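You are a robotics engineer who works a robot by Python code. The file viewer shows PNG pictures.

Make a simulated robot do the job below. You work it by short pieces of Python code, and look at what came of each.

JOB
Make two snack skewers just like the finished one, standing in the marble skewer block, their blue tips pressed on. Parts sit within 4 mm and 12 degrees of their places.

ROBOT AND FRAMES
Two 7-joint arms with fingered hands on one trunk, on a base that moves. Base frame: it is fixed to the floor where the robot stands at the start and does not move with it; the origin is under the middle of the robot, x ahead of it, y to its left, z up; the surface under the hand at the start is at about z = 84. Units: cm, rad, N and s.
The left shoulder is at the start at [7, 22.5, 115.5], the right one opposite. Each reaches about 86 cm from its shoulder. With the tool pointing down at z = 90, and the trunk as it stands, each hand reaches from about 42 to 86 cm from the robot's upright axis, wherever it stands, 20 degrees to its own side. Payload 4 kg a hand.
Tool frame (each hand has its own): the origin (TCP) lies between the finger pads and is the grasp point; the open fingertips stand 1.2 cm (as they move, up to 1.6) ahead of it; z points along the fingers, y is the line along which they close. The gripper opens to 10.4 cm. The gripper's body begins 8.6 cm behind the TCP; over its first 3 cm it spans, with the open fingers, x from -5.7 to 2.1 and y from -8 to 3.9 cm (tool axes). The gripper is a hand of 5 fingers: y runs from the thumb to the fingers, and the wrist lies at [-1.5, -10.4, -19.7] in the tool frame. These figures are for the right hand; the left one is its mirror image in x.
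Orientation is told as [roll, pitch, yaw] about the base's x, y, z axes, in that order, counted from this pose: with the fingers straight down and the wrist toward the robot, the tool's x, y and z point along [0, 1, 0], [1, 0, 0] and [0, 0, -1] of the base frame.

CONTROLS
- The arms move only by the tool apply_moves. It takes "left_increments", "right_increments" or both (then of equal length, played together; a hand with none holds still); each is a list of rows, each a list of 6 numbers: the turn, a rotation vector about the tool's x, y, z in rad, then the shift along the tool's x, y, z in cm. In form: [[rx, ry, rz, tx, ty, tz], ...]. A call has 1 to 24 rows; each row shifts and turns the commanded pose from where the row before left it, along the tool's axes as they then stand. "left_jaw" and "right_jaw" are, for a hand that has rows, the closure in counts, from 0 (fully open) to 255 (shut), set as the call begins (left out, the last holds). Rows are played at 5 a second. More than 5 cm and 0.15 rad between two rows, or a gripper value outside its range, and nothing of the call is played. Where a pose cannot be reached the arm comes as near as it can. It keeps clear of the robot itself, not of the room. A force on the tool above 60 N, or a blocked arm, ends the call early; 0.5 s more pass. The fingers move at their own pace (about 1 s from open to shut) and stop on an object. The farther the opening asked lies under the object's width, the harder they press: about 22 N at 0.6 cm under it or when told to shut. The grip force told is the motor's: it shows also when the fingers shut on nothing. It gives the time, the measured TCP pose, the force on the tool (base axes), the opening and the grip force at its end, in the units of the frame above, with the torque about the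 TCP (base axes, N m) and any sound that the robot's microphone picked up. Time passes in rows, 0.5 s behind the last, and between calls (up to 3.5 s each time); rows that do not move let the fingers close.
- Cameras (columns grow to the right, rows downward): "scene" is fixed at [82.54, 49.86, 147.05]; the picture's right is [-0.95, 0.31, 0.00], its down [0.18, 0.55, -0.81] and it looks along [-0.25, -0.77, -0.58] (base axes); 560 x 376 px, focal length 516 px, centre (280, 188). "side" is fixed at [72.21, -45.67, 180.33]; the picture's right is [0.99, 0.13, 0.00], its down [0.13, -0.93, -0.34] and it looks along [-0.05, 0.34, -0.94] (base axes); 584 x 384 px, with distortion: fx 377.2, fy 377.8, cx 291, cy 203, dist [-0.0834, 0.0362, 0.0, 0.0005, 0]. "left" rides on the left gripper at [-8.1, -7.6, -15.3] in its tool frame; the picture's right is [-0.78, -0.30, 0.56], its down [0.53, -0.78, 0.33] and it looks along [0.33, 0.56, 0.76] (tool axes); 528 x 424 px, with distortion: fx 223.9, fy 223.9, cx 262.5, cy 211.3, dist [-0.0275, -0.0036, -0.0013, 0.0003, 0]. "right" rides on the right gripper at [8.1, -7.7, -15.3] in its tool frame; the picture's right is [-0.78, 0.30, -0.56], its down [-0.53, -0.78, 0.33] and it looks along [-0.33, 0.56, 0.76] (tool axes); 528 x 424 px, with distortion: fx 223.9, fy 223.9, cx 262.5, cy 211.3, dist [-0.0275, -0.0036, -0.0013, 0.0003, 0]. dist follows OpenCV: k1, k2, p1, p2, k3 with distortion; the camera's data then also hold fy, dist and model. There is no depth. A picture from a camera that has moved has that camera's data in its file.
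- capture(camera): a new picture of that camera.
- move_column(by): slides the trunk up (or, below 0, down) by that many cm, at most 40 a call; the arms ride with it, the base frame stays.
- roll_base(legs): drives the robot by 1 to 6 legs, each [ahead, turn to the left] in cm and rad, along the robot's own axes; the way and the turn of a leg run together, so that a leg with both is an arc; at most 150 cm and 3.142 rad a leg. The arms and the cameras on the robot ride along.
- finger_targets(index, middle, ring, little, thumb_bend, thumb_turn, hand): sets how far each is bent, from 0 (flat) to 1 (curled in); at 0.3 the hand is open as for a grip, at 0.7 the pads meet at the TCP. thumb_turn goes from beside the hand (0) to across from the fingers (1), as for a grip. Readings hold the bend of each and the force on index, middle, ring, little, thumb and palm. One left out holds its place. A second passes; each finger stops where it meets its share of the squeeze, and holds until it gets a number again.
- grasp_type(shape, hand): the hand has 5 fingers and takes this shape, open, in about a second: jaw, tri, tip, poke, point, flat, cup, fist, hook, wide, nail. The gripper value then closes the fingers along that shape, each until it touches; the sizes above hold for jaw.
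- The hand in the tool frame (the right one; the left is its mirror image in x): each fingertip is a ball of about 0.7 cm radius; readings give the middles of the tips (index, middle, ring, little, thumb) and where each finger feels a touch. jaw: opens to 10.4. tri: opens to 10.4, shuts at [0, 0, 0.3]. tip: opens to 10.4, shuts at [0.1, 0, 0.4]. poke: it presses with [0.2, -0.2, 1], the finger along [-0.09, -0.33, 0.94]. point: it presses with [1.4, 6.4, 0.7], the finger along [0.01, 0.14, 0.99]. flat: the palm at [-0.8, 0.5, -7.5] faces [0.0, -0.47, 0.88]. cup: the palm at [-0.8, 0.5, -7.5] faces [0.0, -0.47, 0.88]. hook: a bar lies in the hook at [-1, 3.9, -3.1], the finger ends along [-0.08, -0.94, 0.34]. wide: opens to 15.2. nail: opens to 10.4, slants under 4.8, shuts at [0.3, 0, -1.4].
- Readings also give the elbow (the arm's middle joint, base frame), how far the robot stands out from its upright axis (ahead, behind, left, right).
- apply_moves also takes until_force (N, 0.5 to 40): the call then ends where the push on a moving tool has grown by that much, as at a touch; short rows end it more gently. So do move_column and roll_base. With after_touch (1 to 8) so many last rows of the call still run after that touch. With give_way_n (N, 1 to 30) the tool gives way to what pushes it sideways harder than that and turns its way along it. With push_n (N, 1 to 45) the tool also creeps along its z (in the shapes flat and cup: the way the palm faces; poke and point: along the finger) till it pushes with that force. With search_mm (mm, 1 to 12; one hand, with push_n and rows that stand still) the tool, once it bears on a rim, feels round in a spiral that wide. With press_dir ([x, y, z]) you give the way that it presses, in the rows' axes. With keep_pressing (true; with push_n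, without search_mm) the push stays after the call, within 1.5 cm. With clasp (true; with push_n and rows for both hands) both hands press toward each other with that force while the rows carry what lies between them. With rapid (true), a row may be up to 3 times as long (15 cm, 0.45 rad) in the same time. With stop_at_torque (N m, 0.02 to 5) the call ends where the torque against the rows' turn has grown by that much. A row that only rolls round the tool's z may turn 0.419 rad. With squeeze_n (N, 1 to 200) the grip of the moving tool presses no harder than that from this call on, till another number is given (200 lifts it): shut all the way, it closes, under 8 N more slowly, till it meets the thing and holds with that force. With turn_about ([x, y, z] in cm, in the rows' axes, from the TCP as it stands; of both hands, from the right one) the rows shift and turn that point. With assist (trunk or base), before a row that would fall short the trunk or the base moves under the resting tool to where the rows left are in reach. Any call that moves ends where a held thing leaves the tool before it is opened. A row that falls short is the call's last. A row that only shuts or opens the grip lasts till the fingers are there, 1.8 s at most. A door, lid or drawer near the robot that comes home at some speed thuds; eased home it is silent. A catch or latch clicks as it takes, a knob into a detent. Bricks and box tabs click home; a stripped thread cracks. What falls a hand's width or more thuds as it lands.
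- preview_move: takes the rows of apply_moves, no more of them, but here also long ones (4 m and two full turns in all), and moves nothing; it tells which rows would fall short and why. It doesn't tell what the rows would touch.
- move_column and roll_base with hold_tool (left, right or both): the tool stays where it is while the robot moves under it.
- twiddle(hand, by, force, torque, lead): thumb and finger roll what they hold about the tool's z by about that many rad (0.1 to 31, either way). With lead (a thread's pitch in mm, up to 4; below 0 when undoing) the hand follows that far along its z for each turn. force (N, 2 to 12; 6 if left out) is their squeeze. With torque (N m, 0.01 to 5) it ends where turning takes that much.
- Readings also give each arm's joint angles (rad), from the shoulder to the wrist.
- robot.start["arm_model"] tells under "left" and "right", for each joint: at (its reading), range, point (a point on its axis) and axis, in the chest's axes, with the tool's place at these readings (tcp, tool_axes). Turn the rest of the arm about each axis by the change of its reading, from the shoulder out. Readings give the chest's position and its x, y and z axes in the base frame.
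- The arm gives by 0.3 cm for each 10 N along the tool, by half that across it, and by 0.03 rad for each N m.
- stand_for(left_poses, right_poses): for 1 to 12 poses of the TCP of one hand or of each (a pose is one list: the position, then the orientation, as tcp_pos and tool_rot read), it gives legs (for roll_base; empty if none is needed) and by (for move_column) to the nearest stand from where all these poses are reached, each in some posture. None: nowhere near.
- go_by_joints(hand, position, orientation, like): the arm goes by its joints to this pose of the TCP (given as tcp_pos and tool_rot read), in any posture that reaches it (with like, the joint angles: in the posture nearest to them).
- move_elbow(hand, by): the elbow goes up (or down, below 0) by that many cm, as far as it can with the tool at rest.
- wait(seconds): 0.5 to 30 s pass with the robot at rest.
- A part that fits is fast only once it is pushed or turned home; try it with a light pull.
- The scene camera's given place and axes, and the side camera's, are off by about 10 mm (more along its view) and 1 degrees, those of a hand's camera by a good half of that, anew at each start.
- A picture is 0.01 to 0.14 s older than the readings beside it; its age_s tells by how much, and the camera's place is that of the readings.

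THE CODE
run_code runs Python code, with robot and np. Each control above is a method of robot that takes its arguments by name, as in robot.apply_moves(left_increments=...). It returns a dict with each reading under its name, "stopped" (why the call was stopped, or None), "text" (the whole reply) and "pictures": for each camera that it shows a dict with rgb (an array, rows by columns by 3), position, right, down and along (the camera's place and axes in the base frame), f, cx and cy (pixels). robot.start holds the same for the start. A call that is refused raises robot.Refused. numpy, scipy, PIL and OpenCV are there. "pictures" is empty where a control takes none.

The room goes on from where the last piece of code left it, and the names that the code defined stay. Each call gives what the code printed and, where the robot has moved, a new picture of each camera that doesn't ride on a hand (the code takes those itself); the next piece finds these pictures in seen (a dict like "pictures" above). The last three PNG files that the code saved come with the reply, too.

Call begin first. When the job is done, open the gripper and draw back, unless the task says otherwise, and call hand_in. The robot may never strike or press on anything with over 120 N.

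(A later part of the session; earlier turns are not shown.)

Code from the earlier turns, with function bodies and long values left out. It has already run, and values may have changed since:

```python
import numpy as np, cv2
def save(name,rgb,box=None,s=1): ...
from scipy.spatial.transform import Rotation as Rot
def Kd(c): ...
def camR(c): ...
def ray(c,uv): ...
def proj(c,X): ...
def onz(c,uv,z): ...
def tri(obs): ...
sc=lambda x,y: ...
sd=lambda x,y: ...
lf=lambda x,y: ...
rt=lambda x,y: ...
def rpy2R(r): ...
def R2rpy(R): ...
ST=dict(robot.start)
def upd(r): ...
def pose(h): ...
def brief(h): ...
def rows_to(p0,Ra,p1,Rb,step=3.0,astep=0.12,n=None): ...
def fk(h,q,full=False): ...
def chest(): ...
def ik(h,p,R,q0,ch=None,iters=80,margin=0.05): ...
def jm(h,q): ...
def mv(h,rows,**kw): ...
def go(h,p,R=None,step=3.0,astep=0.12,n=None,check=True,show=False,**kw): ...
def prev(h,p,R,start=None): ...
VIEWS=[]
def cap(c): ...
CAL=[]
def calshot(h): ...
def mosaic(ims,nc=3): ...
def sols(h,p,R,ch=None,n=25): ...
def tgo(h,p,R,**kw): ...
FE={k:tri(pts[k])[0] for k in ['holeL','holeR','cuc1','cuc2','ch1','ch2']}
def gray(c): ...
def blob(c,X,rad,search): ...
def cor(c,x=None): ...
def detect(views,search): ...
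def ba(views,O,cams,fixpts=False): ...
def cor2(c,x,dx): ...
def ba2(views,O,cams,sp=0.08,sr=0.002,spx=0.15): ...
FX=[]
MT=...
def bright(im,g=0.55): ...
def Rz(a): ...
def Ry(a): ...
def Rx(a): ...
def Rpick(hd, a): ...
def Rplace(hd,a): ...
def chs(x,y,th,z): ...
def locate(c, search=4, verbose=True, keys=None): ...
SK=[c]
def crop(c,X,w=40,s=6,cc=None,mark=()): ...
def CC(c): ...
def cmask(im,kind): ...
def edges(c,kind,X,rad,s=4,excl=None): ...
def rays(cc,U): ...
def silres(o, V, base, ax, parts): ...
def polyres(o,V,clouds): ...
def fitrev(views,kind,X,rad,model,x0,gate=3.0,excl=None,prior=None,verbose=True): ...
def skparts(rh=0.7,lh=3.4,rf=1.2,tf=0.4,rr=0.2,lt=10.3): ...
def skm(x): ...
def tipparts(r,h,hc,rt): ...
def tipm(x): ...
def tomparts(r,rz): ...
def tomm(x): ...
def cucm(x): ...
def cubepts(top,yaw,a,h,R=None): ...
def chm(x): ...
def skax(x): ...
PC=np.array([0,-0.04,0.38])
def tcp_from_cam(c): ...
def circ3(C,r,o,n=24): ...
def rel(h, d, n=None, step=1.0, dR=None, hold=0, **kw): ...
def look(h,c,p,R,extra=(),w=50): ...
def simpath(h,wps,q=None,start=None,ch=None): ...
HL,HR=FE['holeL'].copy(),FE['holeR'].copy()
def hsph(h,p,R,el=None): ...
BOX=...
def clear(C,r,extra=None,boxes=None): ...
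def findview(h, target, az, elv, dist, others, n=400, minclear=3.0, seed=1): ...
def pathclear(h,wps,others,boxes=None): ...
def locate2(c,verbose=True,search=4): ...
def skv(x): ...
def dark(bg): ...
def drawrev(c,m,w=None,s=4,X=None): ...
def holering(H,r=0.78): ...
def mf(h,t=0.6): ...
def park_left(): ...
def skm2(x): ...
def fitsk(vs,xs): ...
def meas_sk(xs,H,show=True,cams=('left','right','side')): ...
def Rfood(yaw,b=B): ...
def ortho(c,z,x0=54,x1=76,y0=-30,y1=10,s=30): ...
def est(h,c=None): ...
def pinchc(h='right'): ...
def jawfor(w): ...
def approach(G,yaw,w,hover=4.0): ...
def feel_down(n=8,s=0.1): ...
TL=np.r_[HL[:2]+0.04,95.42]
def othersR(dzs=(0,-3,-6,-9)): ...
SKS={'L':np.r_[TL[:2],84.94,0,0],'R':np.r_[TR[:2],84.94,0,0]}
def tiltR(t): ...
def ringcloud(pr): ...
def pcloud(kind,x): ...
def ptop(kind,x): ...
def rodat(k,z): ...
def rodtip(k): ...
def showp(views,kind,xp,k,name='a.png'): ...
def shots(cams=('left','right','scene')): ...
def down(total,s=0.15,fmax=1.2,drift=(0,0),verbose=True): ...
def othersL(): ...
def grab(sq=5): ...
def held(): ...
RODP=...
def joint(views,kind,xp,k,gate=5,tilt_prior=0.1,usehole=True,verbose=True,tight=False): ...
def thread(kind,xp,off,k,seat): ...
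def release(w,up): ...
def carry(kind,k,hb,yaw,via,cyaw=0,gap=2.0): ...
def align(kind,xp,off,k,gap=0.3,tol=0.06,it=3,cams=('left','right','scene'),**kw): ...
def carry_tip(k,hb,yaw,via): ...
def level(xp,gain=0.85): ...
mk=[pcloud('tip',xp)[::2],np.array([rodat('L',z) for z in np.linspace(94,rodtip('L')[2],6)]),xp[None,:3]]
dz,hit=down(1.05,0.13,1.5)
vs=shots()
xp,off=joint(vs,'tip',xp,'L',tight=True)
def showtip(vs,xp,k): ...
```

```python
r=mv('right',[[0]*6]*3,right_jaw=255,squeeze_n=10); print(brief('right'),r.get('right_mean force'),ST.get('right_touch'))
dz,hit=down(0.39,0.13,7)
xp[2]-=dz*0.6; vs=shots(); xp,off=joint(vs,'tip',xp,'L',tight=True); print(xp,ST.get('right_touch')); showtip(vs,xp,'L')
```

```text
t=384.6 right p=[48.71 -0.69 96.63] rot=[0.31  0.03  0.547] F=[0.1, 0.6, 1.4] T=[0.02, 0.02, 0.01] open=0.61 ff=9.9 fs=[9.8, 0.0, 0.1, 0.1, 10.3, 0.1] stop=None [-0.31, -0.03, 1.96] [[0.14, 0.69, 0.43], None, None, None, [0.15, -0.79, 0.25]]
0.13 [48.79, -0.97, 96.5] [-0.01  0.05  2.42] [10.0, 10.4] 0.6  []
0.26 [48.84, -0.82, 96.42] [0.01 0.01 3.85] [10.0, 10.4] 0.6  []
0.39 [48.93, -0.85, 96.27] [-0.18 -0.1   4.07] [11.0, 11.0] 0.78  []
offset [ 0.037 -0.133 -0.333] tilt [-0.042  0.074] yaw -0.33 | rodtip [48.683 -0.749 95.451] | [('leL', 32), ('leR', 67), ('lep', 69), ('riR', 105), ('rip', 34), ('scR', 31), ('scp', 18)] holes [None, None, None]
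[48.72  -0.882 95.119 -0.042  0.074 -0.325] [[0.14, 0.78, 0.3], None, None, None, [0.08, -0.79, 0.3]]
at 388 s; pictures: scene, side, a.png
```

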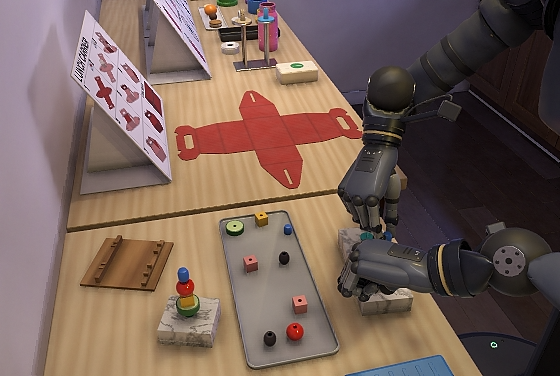

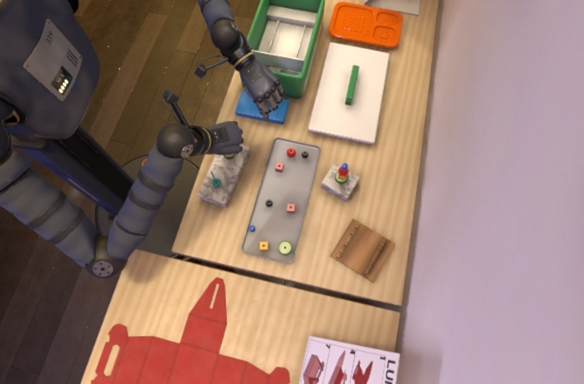

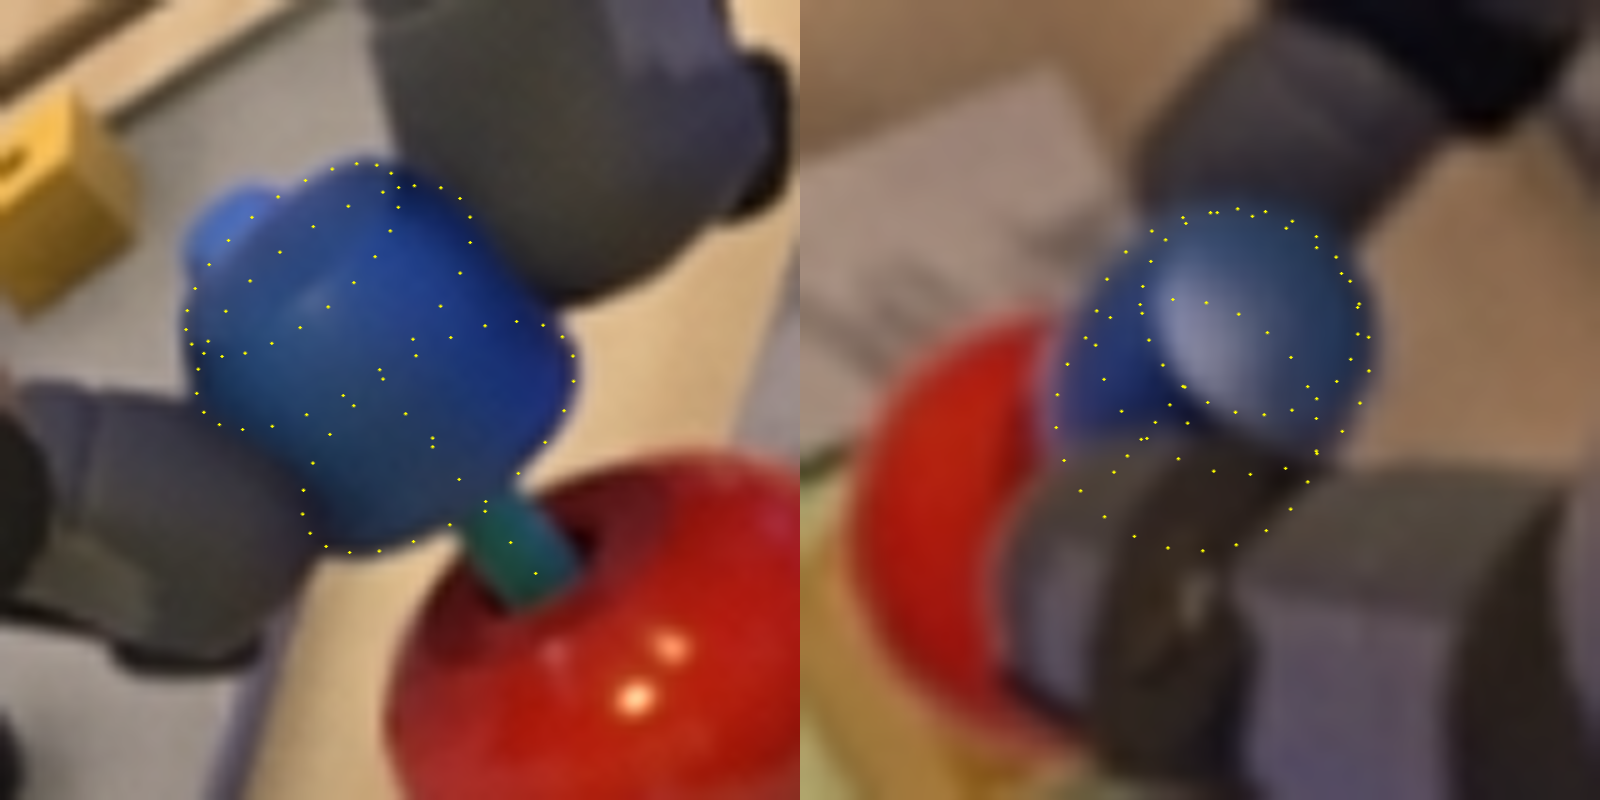

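```python
rel('right',[-0.03,0.08,0],n=1)
dz,hit=down(0.6,0.15,10)
xp[2]-=dz*0.7; vs=shots(); xp,off=joint(vs,'tip',xp,'L',tight=True); print(xp,ST.get('right_touch')); showtip(vs,xp,'L')
```

```text
0.15 [48.86, -0.86, 96.15] [-0.24 -0.09  5.5 ] [11.1, 11.0] 0.79  []
0.3 [48.75, -0.79, 96.06] [-0.35 -0.19  6.74] [10.9, 10.8] 0.8  []
0.45 [48.88, -0.76, 95.87] [-0.09 -0.31  5.05] [10.4, 10.5] 0.8  []
0.6 [48.88, -0.73, 95.77] [-0.39 -0.35  5.08] [10.4, 10.4] 0.8  ['heard: snap']
offset [ 0.126  0.024 -0.762] tilt [-0.033  0.066] yaw -0.45 | rodtip [48.634 -0.787 95.457] | [('leL', 17), ('leR', 68), ('lep', 65), ('riR', 110), ('rip', 33), ('scR', 21), ('scp', 18)] holes [None, None, None]
[48.764 -0.761 94.695 -0.033  0.066 -0.448] [[0.07, 0.77, 0.33], None, None, None, [0.05, -0.94, 0.22]]
at 393 s; pictures: scene, side, a.png
```

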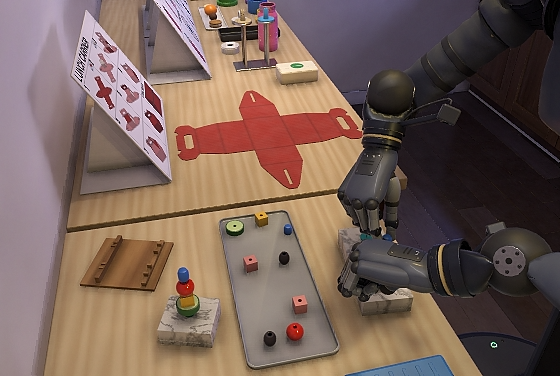

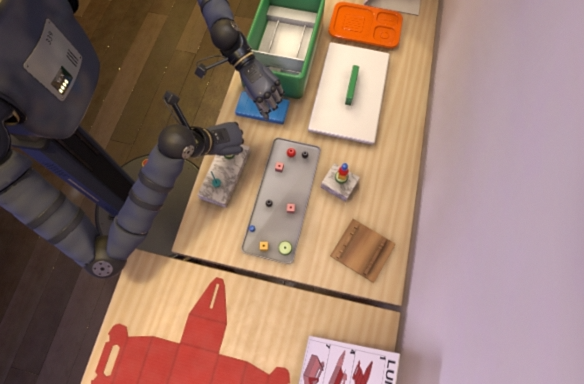

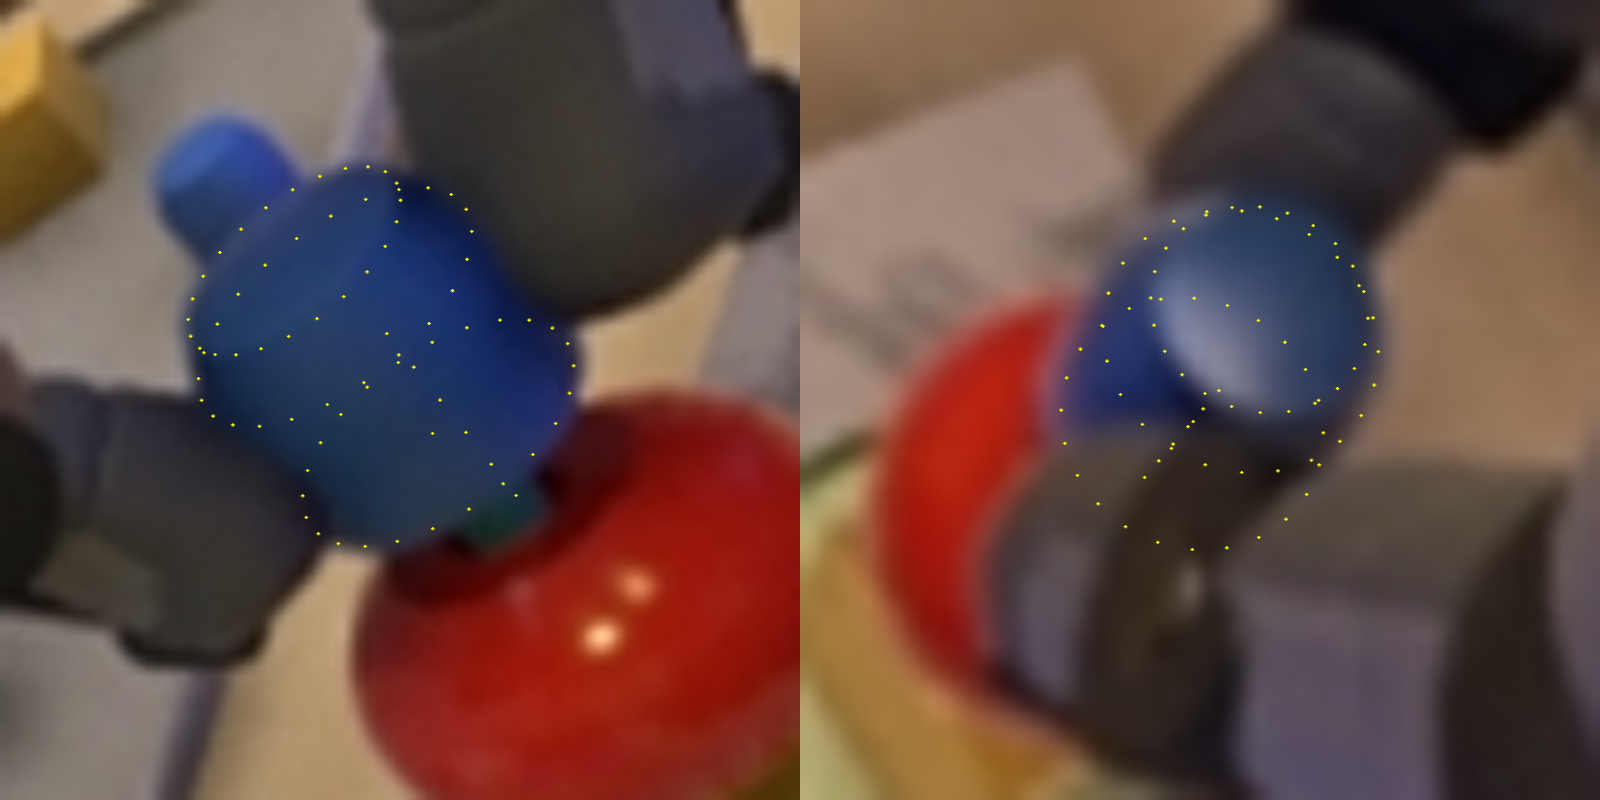

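```python
dz,hit=down(0.3,0.1,8)
vs=shots(); xp,off=joint(vs,'tip',xp,'L',tight=True); print(xp)
i1=crop(vs[0],HL+[0,0,5.5],100,4)
r=rel('right',[0,0,0.35],n=3,hold=4); print(r['right_mean force'])
r=rel('right',[0,0,0.35],n=3,hold=4); print(r['right_mean force'])
cl=cap('left'); cl['dx']=vs[0]['dx']; i2=crop(cl,HL+[0,0,5.5],100,4)
def stackz(vs,k):
    T=rodtip(k); out={}
    xt=fitrev(vs,'blue',np.r_[T[:2],95.6],1.8,lambda x:[pcloud('tip',np.r_[x,0,0,0])],np.r_[T[:2],94.8],gate=7,prior=[.1,.1,1],verbose=False)
    xm=fitrev(vs,'red',np.r_[T[:2],92.9],1.8,lambda x:[pcloud('tom',np.r_[x,0,0,0])],np.r_[T[:2],91.8],gate=7,prior=[.1,.1,1],verbose=False)
    print('tip bottom',xt,'tomato bottom',xm,'diff',xt[2]-xm[2])
stackz([vs[0]],'L'); stackz([cl],'L')
save('a.png',np.hstack([i1,i2]))
```

```text
0.1 [48.9, -0.67, 95.68] [-0.13  0.33  5.47] [11.0, 10.9] 0.81  []
0.2 [48.85, -0.67, 95.63] [-0.27 -0.12  6.56] [11.6, 11.9] 0.83  []
0.3 [48.84, -0.78, 95.62] [-0.22 -0.2   7.52] [11.6, 12.1] 0.83  []
offset [ 0.103  0.057 -0.892] tilt [-0.04   0.082] yaw -0.57 | rodtip [48.676 -0.767 95.457] | [('leL', 15), ('leR', 68), ('lep', 67), ('riR', 111), ('rip', 32), ('scR', 15), ('scp', 14)] holes [None, None, None]
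[48.78  -0.708 94.565 -0.04   0.082 -0.571]
[-0.26, -0.25, 3.24]
[-0.28, -0.32, -0.46]
tip bottom [48.724 -0.566 94.587] tomato bottom [48.646 -0.565 91.885] diff 2.7012683706050638
tip bottom [48.804 -0.583 94.772] tomato bottom [48.724 -0.583 92.059] diff 2.7124893406724624
at 399 s; pictures: scene, side, a.png
```

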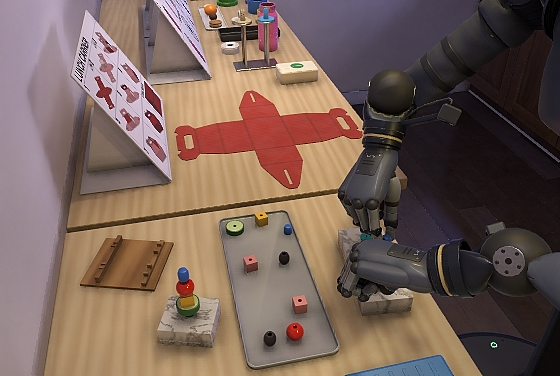

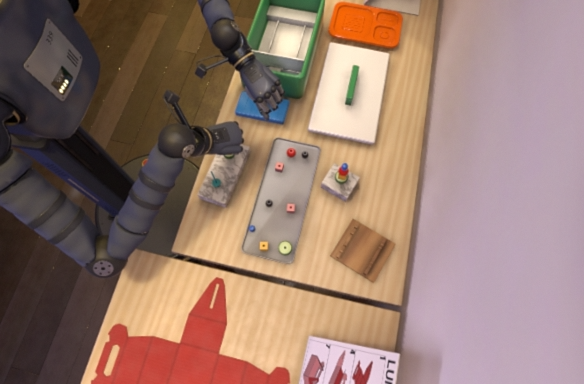

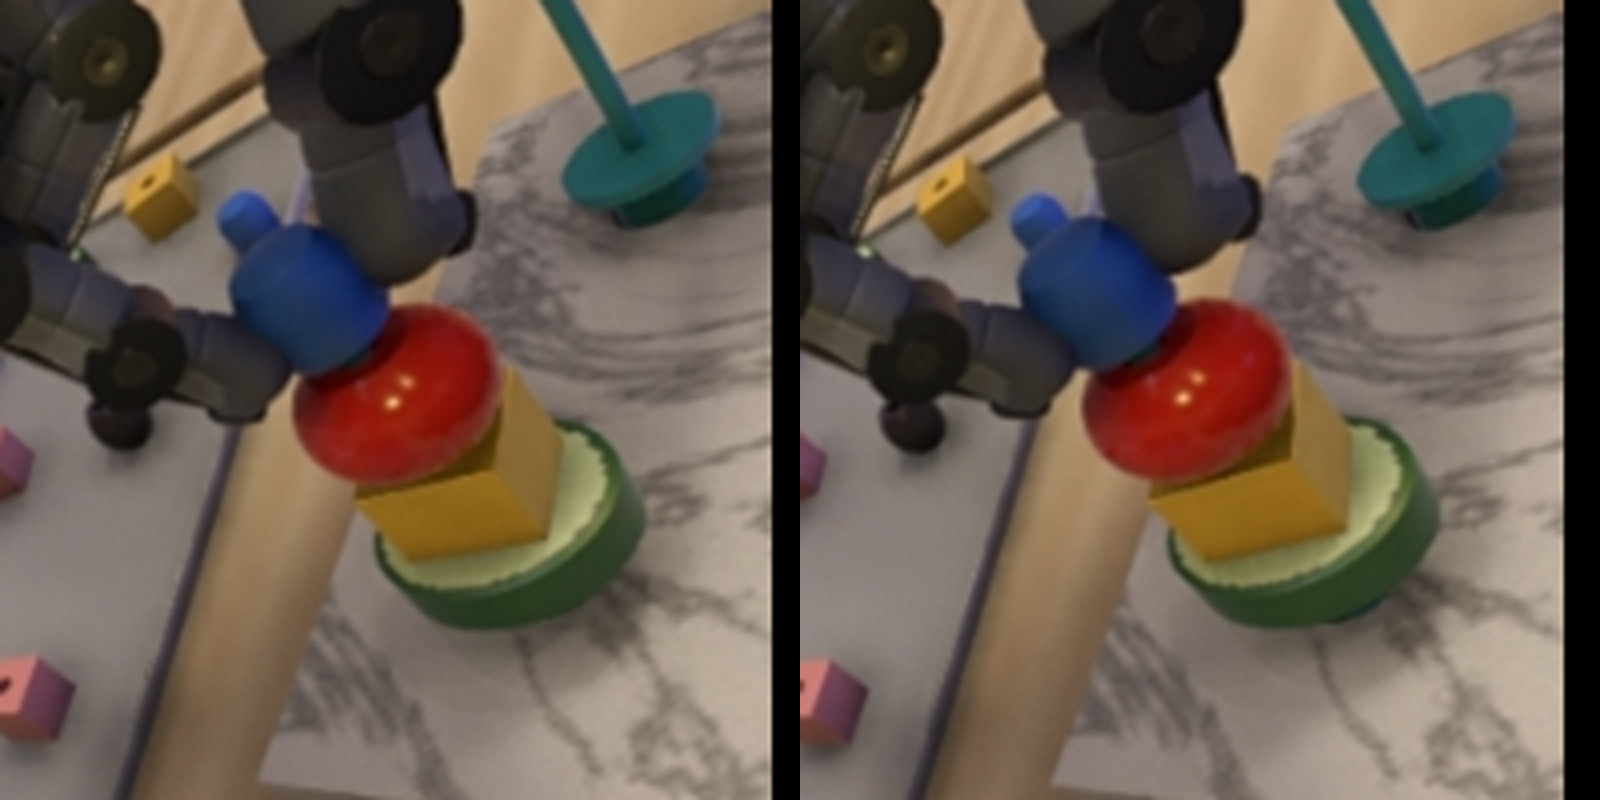

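```python
dz,hit=down(0.5,0.1,0.8)
release(3.0,4.0)
tgo('right',[56,-10,102],Rfood(0.8))
vs=shots(('left','right','scene','side')); [locate2(v,False) for v in vs[:2]]
stackz(vs,'L')
def stackfit(vs,XY):
    xt=fitrev(vs,'blue',np.r_[XY,95.5],1.8,lambda x:[pcloud('tip',np.r_[x,0])],np.r_[XY,94.7,0,0],gate=6,prior=[.3,.3,1,.2,.2],verbose=False)
    xm=fitrev(vs,'red',np.r_[XY,92.8],1.8,lambda x:[pcloud('tom',np.r_[x,0,0,0])],np.r_[XY,91.75],gate=6,prior=[.3,.3,1],verbose=False)
    xc=fitrev(vs,'yellow',np.r_[XY,90.7],1.8,lambda x:[pcloud('ch',np.r_[x[:3],0,0,x[3]])],np.r_[XY,89.7,-0.07],gate=5,prior=[.3,.3,1,.3],verbose=False)
    xg=fitrev(vs,'green',np.r_[XY,89.1],2.2,lambda x:[pcloud('cuc',np.r_[x,0,0,0])],np.r_[XY,88.57],gate=5,prior=[.3,.3,1],verbose=False)
    print(' tip',xt,'\n tomato',xm,'\n cheese',xc,'\n cucumber',xg)
print('sample'); stackfit(CAL+SK+FX,np.array([79.6,-3.42]))
save('a.png',np.hstack([crop(vs[0],HL+[0,0,5.5],100,4),crop(vs[1],HL+[0,0,5.5],100,4)]))
```

```text
0.1 [48.86, -0.7, 95.77] [ 0.1  -0.03 -0.16] [10.7, 10.6] 0.72  []
0.2 [48.86, -0.75, 95.65] [ 0.26  0.27 -0.26] [11.1, 11.1] 0.85  []
0.3 [48.64, -0.78, 95.72] [-0.21  0.36  1.38] [11.0, 11.2] 0.86  []
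t=406.6 right p=[48.74 -0.76 99.75] rot=[0.312 0.029 0.547] F=[0.4, -0.2, 0.2] T=[-0.03, 0.0, 0.02] open=3.16 ff=0.0 fs=[0.1, 0.1, 0.0, 0.0, 0.0, 0.1] stop=None
tip bottom [48.638 -0.821 94.541] tomato bottom [48.595 -0.782 91.724] diff 2.816481657974421
sample
 tip [79.594 -3.407 94.674 -0.027 -0.005] 
 tomato [79.616 -3.409 91.739] 
 cheese [79.64  -3.403 89.696 -0.092] 
 cucumber [79.597 -3.423 88.534]
at 408 s; pictures: scene, side, a.png
```

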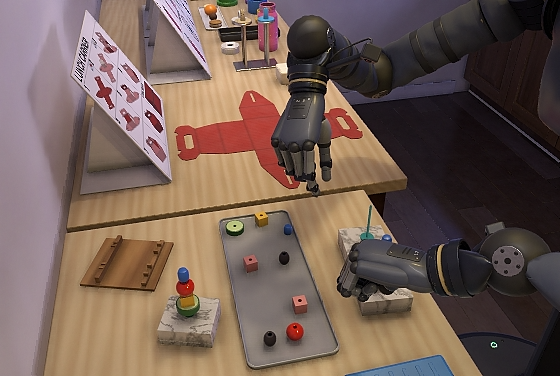

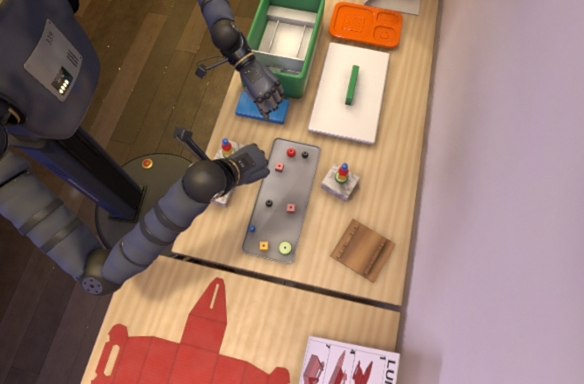

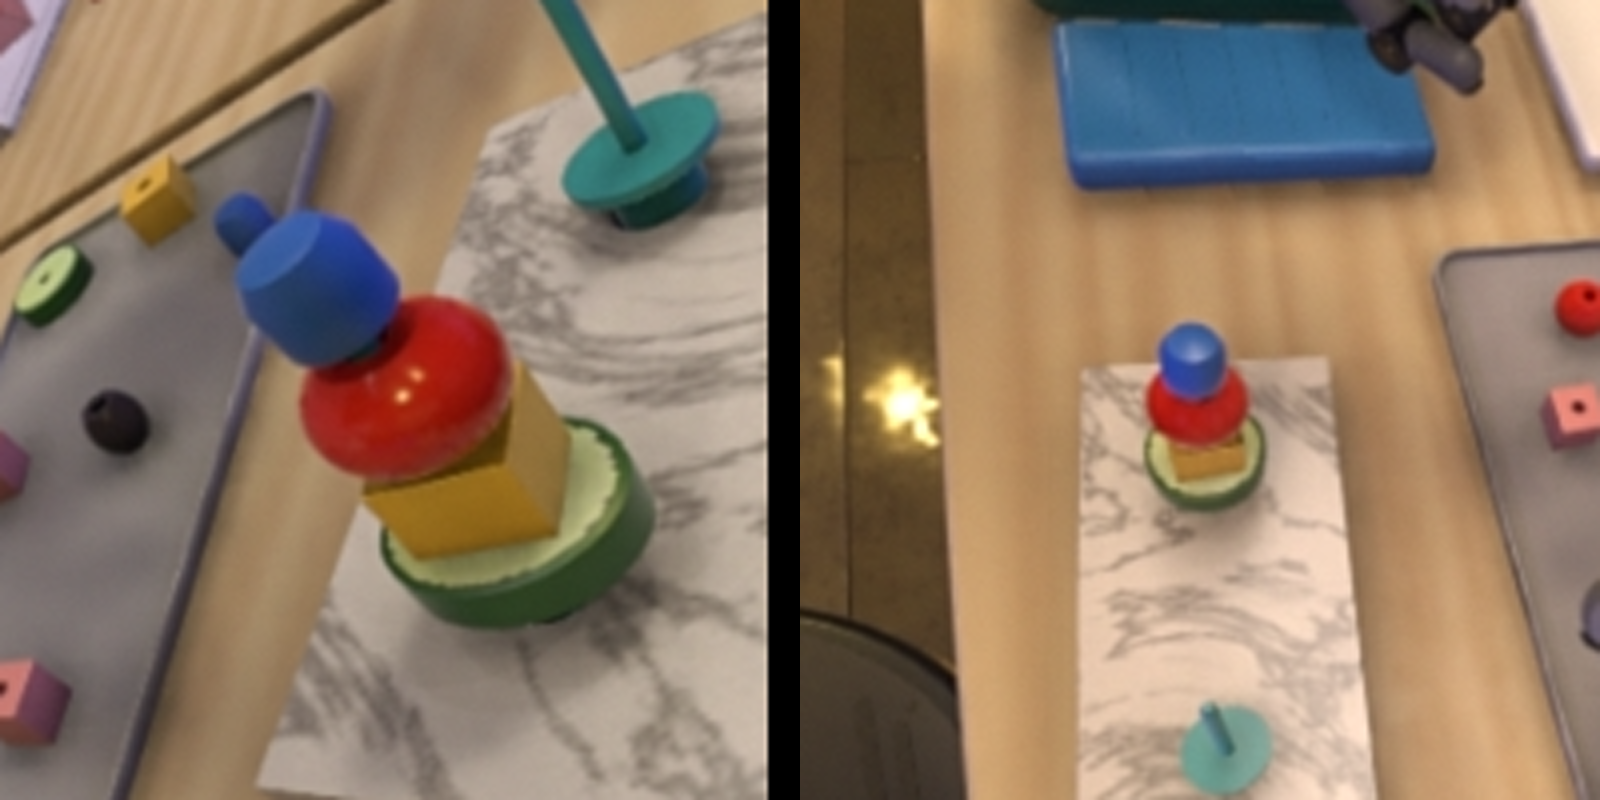

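```python
BOX[11]=([46.9,-2.5,84],[50.5,1.0,96.3])
TR=rodtip('R'); print(TR)
Cr=[]
for yaw in(0.65,-0.07):
    for dz in(4,0,-5.5):
        R_=Rfood(yaw); q,e_,el=ik('right',TR+[0,0,dz]-R_@PC,R_,ST['right_joint angles']); print(yaw,dz,round(e_,4),round(jm('right',q),2),np.round(q,2))
        Cr.append(hsph('right',TR+[0,0,dz]-R_@PC,R_,el)); print('   clear of left skewer',clear(*Cr[-1],None,[BOX[11]]))
OTc=(np.vstack([c[0] for c in Cr]),np.concatenate([c[1] for c in Cr]))
V=findview('left',TR,(55,160),(5,40),(12,26),OTc,n=9000,minclear=3.0,seed=3); print(len(V))
def blocked(cp):
    t=np.linspace(0,1,60)[:,None]; m=9
    for z in(92,95.4,97): 
        Pp=cp*(1-t)+np.r_[TR[:2],z]*t; s=Pp[:,2]<96.5
        if s.any(): m=min(m,np.linalg.norm(Pp[s,:2]-TL[:2],axis=1).min())
    return m
for o in V[:25]: print(np.round(o['p'],1),np.round(R2rpy(o['R']),2),{k:round(float(o[k]),1) for k in ['cl','d','az','elv','dq']},np.round(o['q'],1),round(blocked(o['cp']),1))
```

```text
[46.972 -9.621 95.37 ]
0.65 4 0.0 0.3 [ 0.55  0.68 -0.54  2.22  1.04 -1.45  0.41]
   clear of left skewer 6.15542407326335
0.65 0 0.0 0.33 [ 0.45  0.69 -0.56  2.18  0.98 -1.35  0.35]
   clear of left skewer 4.786274639485206
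0.65 -5.5 0.0001 0.41 [ 0.34  0.68 -0.59  2.11  0.9  -1.23  0.27]
   clear of left skewer 4.295759225945278
-0.07 4 0.0 0.1 [ 0.52  0.57 -0.68  2.41  0.44 -1.77  1.16]
   clear of left skewer 6.197674825104275
-0.07 0 0.0 0.14 [ 0.4   0.57 -0.69  2.37  0.34 -1.65  1.12]
   clear of left skewer 5.421556730277595
-0.07 -5.5 0.001 0.22 [ 0.24  0.56 -0.68  2.29  0.21 -1.48  1.06]
   clear of left skewer 5.421556730277595
436
[58.5 -2.  97.1] [ 0.62 -0.49 -1.32] {'cl': 3.3, 'd': 15.9, 'az': 113.5, 'elv': 17.8, 'dq': 0.4} [ 0.9  0.6 -1.3  2.   0.1 -0.5  0.4] 5.1
[58.9 -2.1 94.5] [ 0.05 -0.47 -1.02] {'cl': 4.3, 'd': 17.2, 'az': 100.7, 'elv': 31.5, 'dq': 0.2} [ 1.   0.6 -1.4  1.8  0.8 -0.4  0.4] 4.6
[60.9 -5.1 97.5] [ 0.47 -0.64 -1.51] {'cl': 4.2, 'd': 16.6, 'az': 93.7, 'elv': 19.4, 'dq': 0.6} [ 1.2  0.6 -1.6  1.7  0.6  0.   0.2] 2.5
[ 34.2 -11.6  91.6] [-1.39  1.4  -0.04] {'cl': 3.1, 'd': 12.9, 'az': 104.8, 'elv': 25.9, 'dq': 1.9} [ 0.3  0.4 -0.9  2.1  1.  -1.1  2.3] 4.6
[ 34.7 -12.5  95.3] [-2.45  1.02 -1.  ] {'cl': 3.3, 'd': 14.8, 'az': 106.0, 'elv': 11.5, 'dq': 1.3} [ 0.4  0.6 -1.2  2.   1.6 -0.4  1.7] 4.1
[59.8 -5.  97.9] [ 0.5  -0.52 -1.58] {'cl': 3.2, 'd': 17.6, 'az': 95.7, 'elv': 23.3, 'dq': 0.5} [ 1.4  0.6 -1.8  1.7  0.8 -0.   0.1] 3.2
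[ 56.5  -2.8 101. ] [ 0.58 -0.77 -1.35] {'cl': 3.1, 'd': 17.6, 'az': 118.5, 'elv': 20.8, 'dq': 0.6} [ 0.7  0.7 -1.1  2.  -0.1 -0.3  0.5] 5.8
[ 32.4 -10.6  97.1] [-2.72  1.16 -1.38] {'cl': 3.9, 'd': 15.3, 'az': 104.0, 'elv': 17.1, 'dq': 1.5} [ 0.4  0.6 -1.2  2.1  1.6 -0.6  1.9] 3.8
[60.3 -2.9 98.5] [ 0.42 -0.23 -1.4 ] {'cl': 3.9, 'd': 18.4, 'az': 97.6, 'elv': 39.6, 'dq': 0.5} [ 1.3  0.6 -1.6  1.8  1.  -0.6 -0. ] 5.3
[58.  -1.  96.6] [ 0.54 -0.23 -1.44] {'cl': 3.4, 'd': 18.7, 'az': 107.0, 'elv': 25.8, 'dq': 0.4} [ 1.2  0.7 -1.6  1.9  0.7 -0.6  0.1] 4.5
[ 57.   -0.3 101.8] [ 0.73 -0.58 -1.31] {'cl': 4.5, 'd': 18.1, 'az': 119.5, 'elv': 23.6, 'dq': 0.6} [ 0.8  0.7 -1.2  2.1 -0.1 -0.6  0.5] 5.9
[ 35.3 -19.1  93.8] [-2.25  1.28 -0.4 ] {'cl': 3.5, 'd': 13.8, 'az': 140.2, 'elv': 20.7, 'dq': 2.1} [-0.1  0.1 -0.9  2.1  0.3 -0.8  2.6] 7.9
[55.3  2.6 97.7] [ 0.58 -0.31 -1.12] {'cl': 3.3, 'd': 19.0, 'az': 123.9, 'elv': 24.6, 'dq': 0.4} [ 0.9  0.7 -1.3  2.2  0.2 -0.9  0.4] 6.4
[32.6 -9.6 95.8] [-1.72  1.38 -0.55] {'cl': 4.6, 'd': 15.0, 'az': 100.7, 'elv': 37.1, 'dq': 1.8} [ 0.5  0.5 -1.   2.1  1.3 -1.1  2.2] 5.3
[ 59.6 -12.7  93.2] [-0.05 -0.66 -1.67] {'cl': 3.3, 'd': 15.8, 'az': 63.0, 'elv': 20.1, 'dq': 1.5} [ 1.5  0.  -2.4  0.9  0.6  1.   1. ] 2.7
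[59.6 -3.8 96.8] [ 0.2  -0.58 -1.33] {'cl': 5.1, 'd': 18.6, 'az': 94.9, 'elv': 26.9, 'dq': 0.6} [ 1.4  0.6 -1.9  1.7  1.1  0.   0.1] 3.5
[ 34.7 -12.4  93.1] [-1.75  1.35 -0.26] {'cl': 4.1, 'd': 14.5, 'az': 110.4, 'elv': 26.0, 'dq': 2.0} [ 0.2  0.4 -0.9  2.1  0.8 -1.   2.4] 5.0
[57.   3.1 98.3] [ 0.57 -0.67 -1.1 ] {'cl': 4.2, 'd': 18.6, 'az': 118.2, 'elv': 15.3, 'dq': 0.7} [ 0.6  0.7 -1.1  2.1 -0.2 -0.6  0.6] 5.7
[58.5 -8.4 95.6] [-0.16 -0.51 -1.21] {'cl': 3.0, 'd': 16.9, 'az': 85.5, 'elv': 39.6, 'dq': 1.4} [ 1.1  0.5 -1.4  1.5  1.9 -0.4 -0.7] 5.1
[54.9  3.5 99.3] [ 0.39 -0.41 -0.89] {'cl': 4.1, 'd': 20.0, 'az': 125.1, 'elv': 33.2, 'dq': 0.4} [ 0.9  0.7 -1.2  2.2  0.2 -1.   0.6] 6.6
[ 54.3  -0.8 104.6] [ 1.17 -0.68 -1.64] {'cl': 3.9, 'd': 18.0, 'az': 122.5, 'elv': 9.9, 'dq': 1.2} [ 0.4  0.7 -1.   2.2 -0.7 -0.3  0.5] 6.2
[36.1 -6.8 93.7] [-1.52  1.19 -0.37] {'cl': 3.0, 'd': 17.2, 'az': 91.6, 'elv': 30.7, 'dq': 1.5} [ 0.5  0.6 -1.1  2.1  1.3 -0.9  1.9] 4.1
[ 54.4   0.4 102.9] [ 0.73 -0.29 -1.22] {'cl': 3.5, 'd': 20.1, 'az': 130.6, 'elv': 33.2, 'dq': 0.5} [ 1.   0.6 -1.3  2.2  0.2 -1.1  0.3] 7.1
[34.6 -9.1 98.1] [ 2.25  1.37 -2.7 ] {'cl': 3.0, 'd': 15.6, 'az': 88.8, 'elv': 26.9, 'dq': 2.0} [ 0.5  0.5 -0.9  2.1  1.5 -1.1  2.5] 3.4
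[ 53.9   1.9 102.5] [ 0.56 -0.48 -1.  ] {'cl': 3.9, 'd': 20.3, 'az': 133.1, 'elv': 33.4, 'dq': 0.5} [ 0.8  0.7 -1.2  2.3  0.  -1.1  0.6] 7.3
at 408 s; pictures: none, as the robot has not moved
```

```python
Gc=np.r_[FE['cuc2'][:2],85.33]
tgo('right',[63,-20,101],Rfood(1.0))
e=approach(Gc,1.0,4.1)
PO3,RO3=np.array([58.5,-1.5,97.6]),rpy2R([0.58,-0.43,-1.33])
print('cam',PO3+RO3@MT['left'])
wps=[(np.array([60,4,101.]),RO3),(PO3,RO3)]
if pathclear('left',wps,OTc)>2.5:
    for p_,R_ in wps:
        if not tgo('left',p_,R_,step=1.5): break
cl=cap('left'); locate2(cl); save('b.png',cl['rgb'],None,1.5)
p,R,c=est('right'); e=Gc-(p+R@pinchc()); print(e); save('a.png',look('right',c,p,R,[Gc[None]]))
```

```text
off target [-0.34 -0.09  0.21] 0.012
hover error [-0.091 -0.182 -3.799] 4.05 [0.942, 0.457, -0.545, 0.834, 1.36, -1.428, -0.887]
low error [-0.041 -0.064 -0.572] t=413.9 right p=[ 67.77 -23.41  86.26] rot=[0.261 0.002 0.992] F=[-0.2, -0.2, 0.8] T=[0.0, -0.02, 0.04] open=4.05 ff=0.0 fs=[0.0, 0.0, 0.0, 0.0, 0.0, 0.0] stop=None
cam [ 41.243   4.967 101.962]
  path [ 60.   4. 101.] err 0.0 margin 0.51 clear 4.2
  path [58.5 -1.5 97.6] err 0.0 margin 0.51 clear 3.7
left 221 dx [0.292 0.988 1.196] [-0.032 -0.022 -0.06 ] {'ch2': 0.04, 'ham1': 0.06, 'ham2': 0.1} ['stom', 'tom1', 'tip2']
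[ 0.066  0.021 -0.534]
at 417 s; pictures: scene, side, b.png, a.png
```

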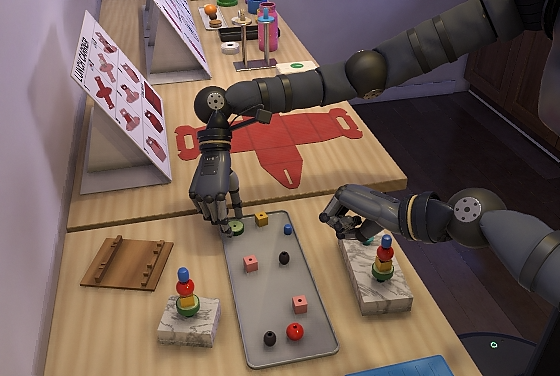

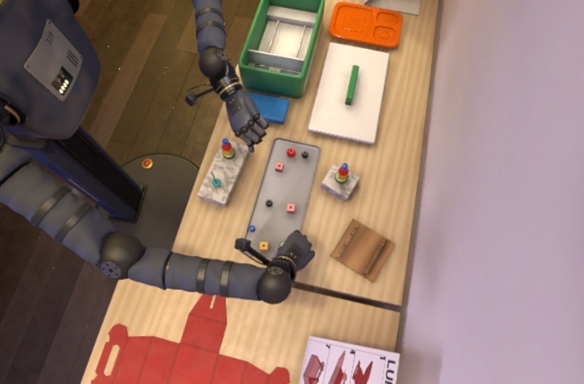

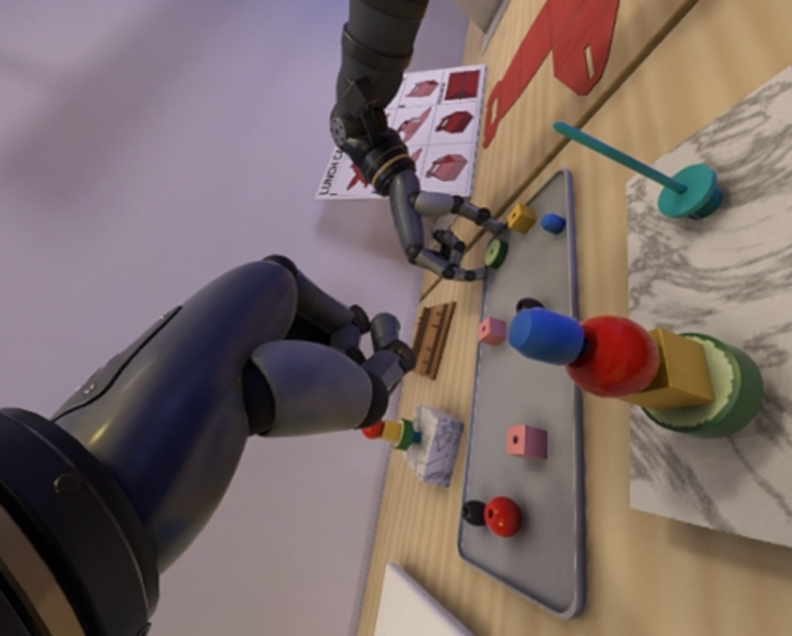

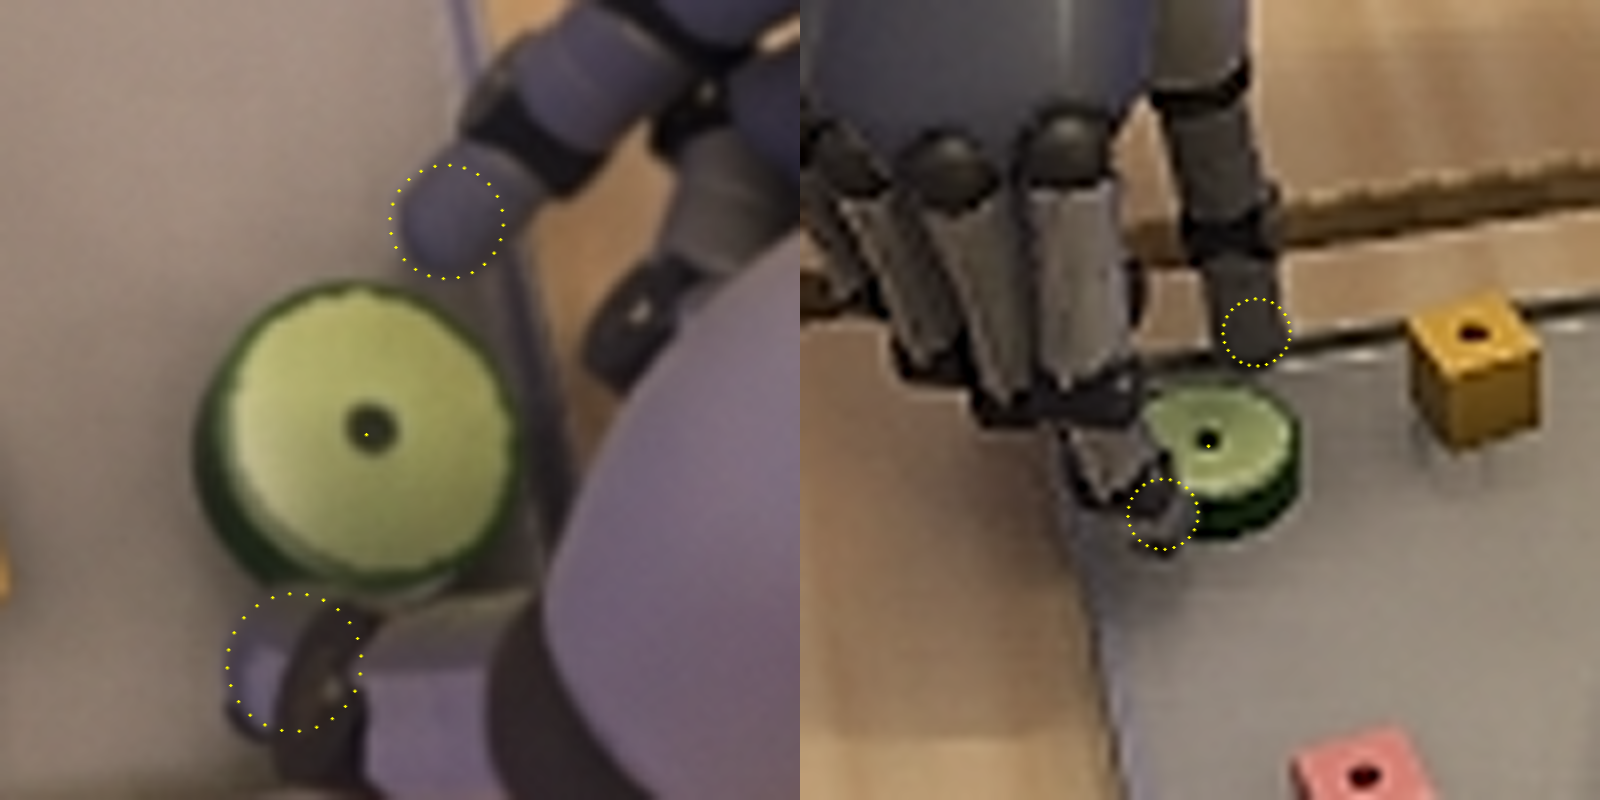

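```python
rel('right',[0.03,0.03,-0.25],n=2,hold=1)
hit=feel_down(6,0.08)
p,R,c=est('right'); pc=p+R@pinchc(); print(hit,'pinch centre',pc,pc-Gc,[None if t is None else p+R@np.array(t) for t in ST.get('right_touch',[])])
if hit and pc[2]<85.42:
    rel('right',[0,0,0.03],n=1); del FE['cuc2']
    pc=grab(5); hb=pc[2]-84.40; print(pc)
    p,R,c=est('right')
save('a.png',look('right',c,p,R))
```

```text
[67.6, -23.57, 85.97] [0.08, 0.06, -0.34] [0.0, 0.0, 0.0, 0.0, 0.0, 0.0] [0.0, 2.63, 0.43] [0.01, -2.86, 0.31]
[67.68, -23.52, 85.86] [0.26, 0.37, -0.03] [0.0, 0.0, 0.1, 0.0, 0.0, 0.1] [0.0, 2.63, 0.43] [0.01, -2.86, 0.31]
[67.69, -23.62, 85.81] [0.14, -0.12, -0.18] [0.0, 0.1, 0.0, 0.0, 0.0, 0.0] [0.0, 2.63, 0.43] [0.01, -2.86, 0.31]
[67.67, -23.64, 85.81] [-0.29, 0.09, 0.33] [0.0, 0.0, 0.0, 0.0, 0.1, 0.0] [0.0, 2.63, 0.43] [0.01, -2.86, 0.31]
[67.69, -23.65, 85.76] [0.05, -0.18, 1.44] [0.0, 0.0, 0.0, 0.0, 1.5, 0.0] [0.0, 2.63, 0.43] [0.01, -2.86, 0.31]
True pinch centre [ 67.622 -23.639  85.35 ] [ 0.027 -0.058  0.02 ] [None, None, None, None, array([ 66.227, -26.387,  84.553])]
t=423.6 right p=[ 67.78 -23.66  85.7 ] rot=[0.259 0.002 0.992] F=[-0.6, -0.3, 2.2] T=[0.0, 0.02, 0.02] open=3.12 ff=5.1 fs=[4.1, 0.1, 0.1, 0.0, 5.6, 0.0] stop=None [[-0.03, 1.64, 0.41], None, None, None, [0.06, -2.0, 0.42]]
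t=424.7 right p=[ 67.71 -23.55  86.65] rot=[0.259 0.002 0.992] F=[0.3, -0.3, 0.0] T=[0.04, 0.01, 0.0] open=3.24 ff=3.1 fs=[2.7, 0.0, 0.0, 0.0, 2.8, 0.0] stop=None [[-0.17, 1.74, 0.25], None, None, None, [0.14, -1.85, 0.26]]
[ 67.616 -23.616  85.37 ]
at 425 s; pictures: scene, side, a.png
```

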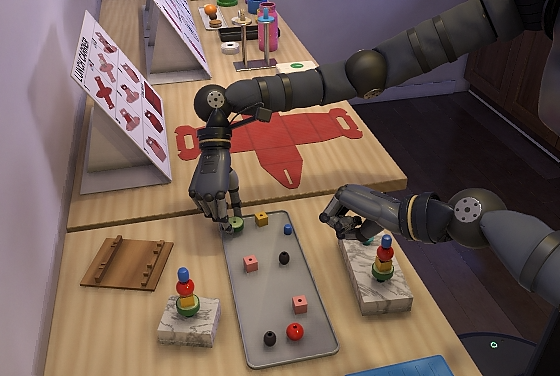

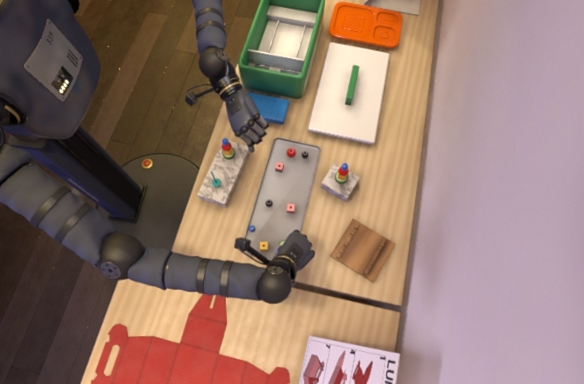

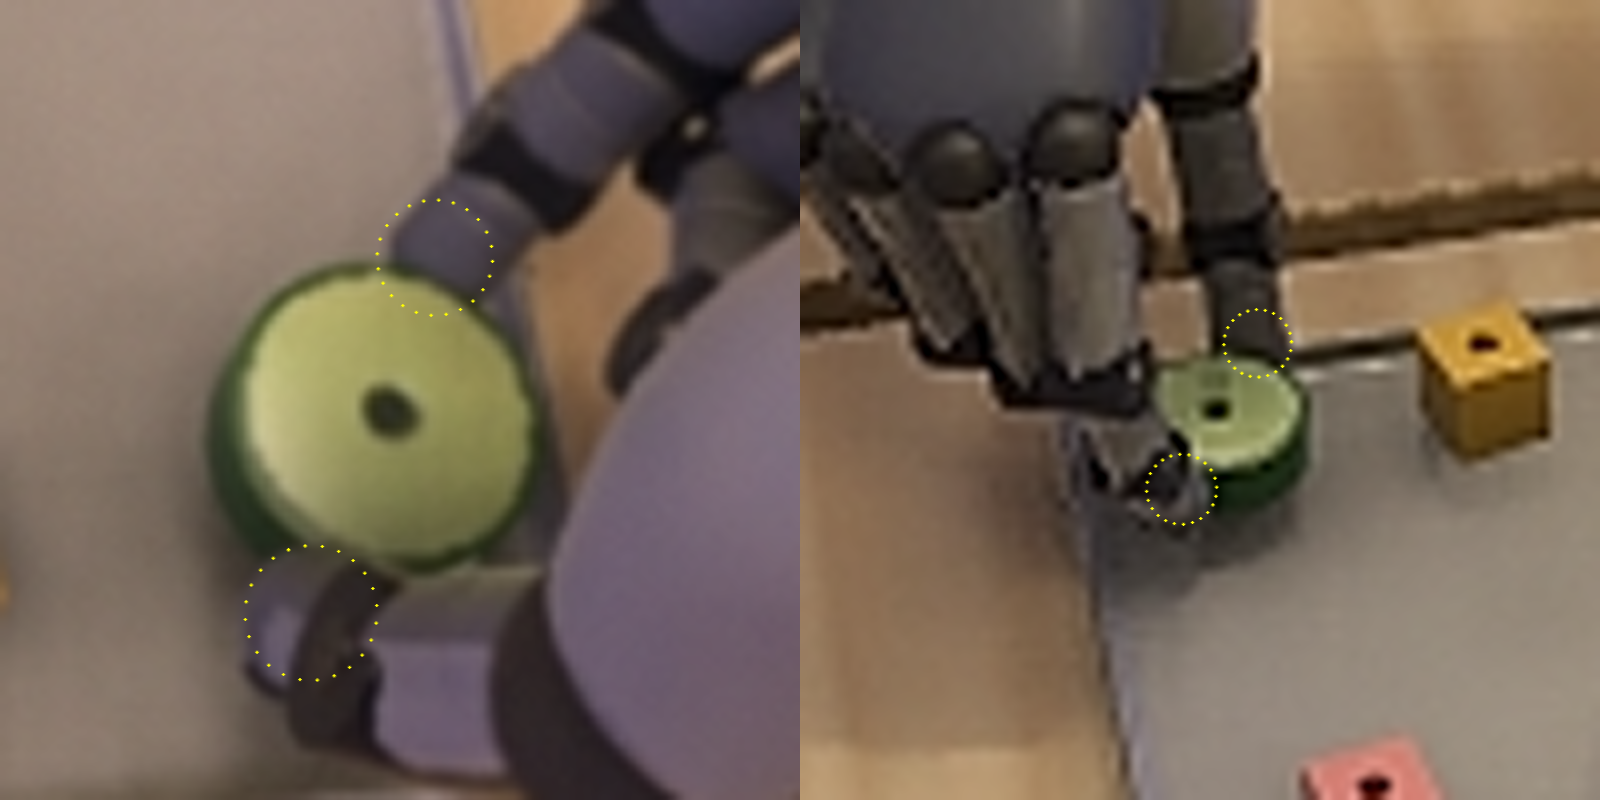

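```python
Rf=Rfood(0.65); TR=rodtip('R')
p,R=pose('right')
m=pathclear('right',[(p+[0,0,6],R),([56,-18,100.5],Rfood(0.8)),(TR+[0,0,hb+2]-Rf@PC,Rf)],othersL(),[BOX[i] for i in(1,4,8,9,11)])
if m>2.5:
    SKS['R']=RODP['R'][0].copy()
    xp,off=carry('cuc','R',hb,0.65,[56,-18,100.5])
```

```text
path [ 67.71 -23.55  92.65] err 0.0 margin 0.53 clear 4.0
  path [ 56.  -18.  100.5] err 0.001 margin 0.53 clear 6.5
  path [47.064 -9.675 98.707] err 0.001 margin 0.3 clear 3.8
t=431.2 right p=[47.   -9.53 98.55] rot=[0.263 0.007 0.657] F=[-0.2, 0.4, 0.2] T=[-0.02, -0.03, -0.03] open=3.24 ff=2.8 fs=[2.7, 0.0, 0.1, 0.0, 2.7, 0.0] stop=None [0.522, 0.668, -0.539, 2.204, 1.028, -1.44, 0.389]
offset [-0.126  0.16   1.865] tilt [ 0.045 -0.011] yaw 0.04 | rodtip [47.051 -9.67  95.377] | [('leL', 21), ('leR', 62), ('lep', 90), ('riL', 11), ('riR', 59), ('rip', 111), ('scL', 12), ('scR', 15), ('scp', 22)] holes [None, [0.04, 0.1], None]
at 431 s; pictures: scene, side, b.png
```

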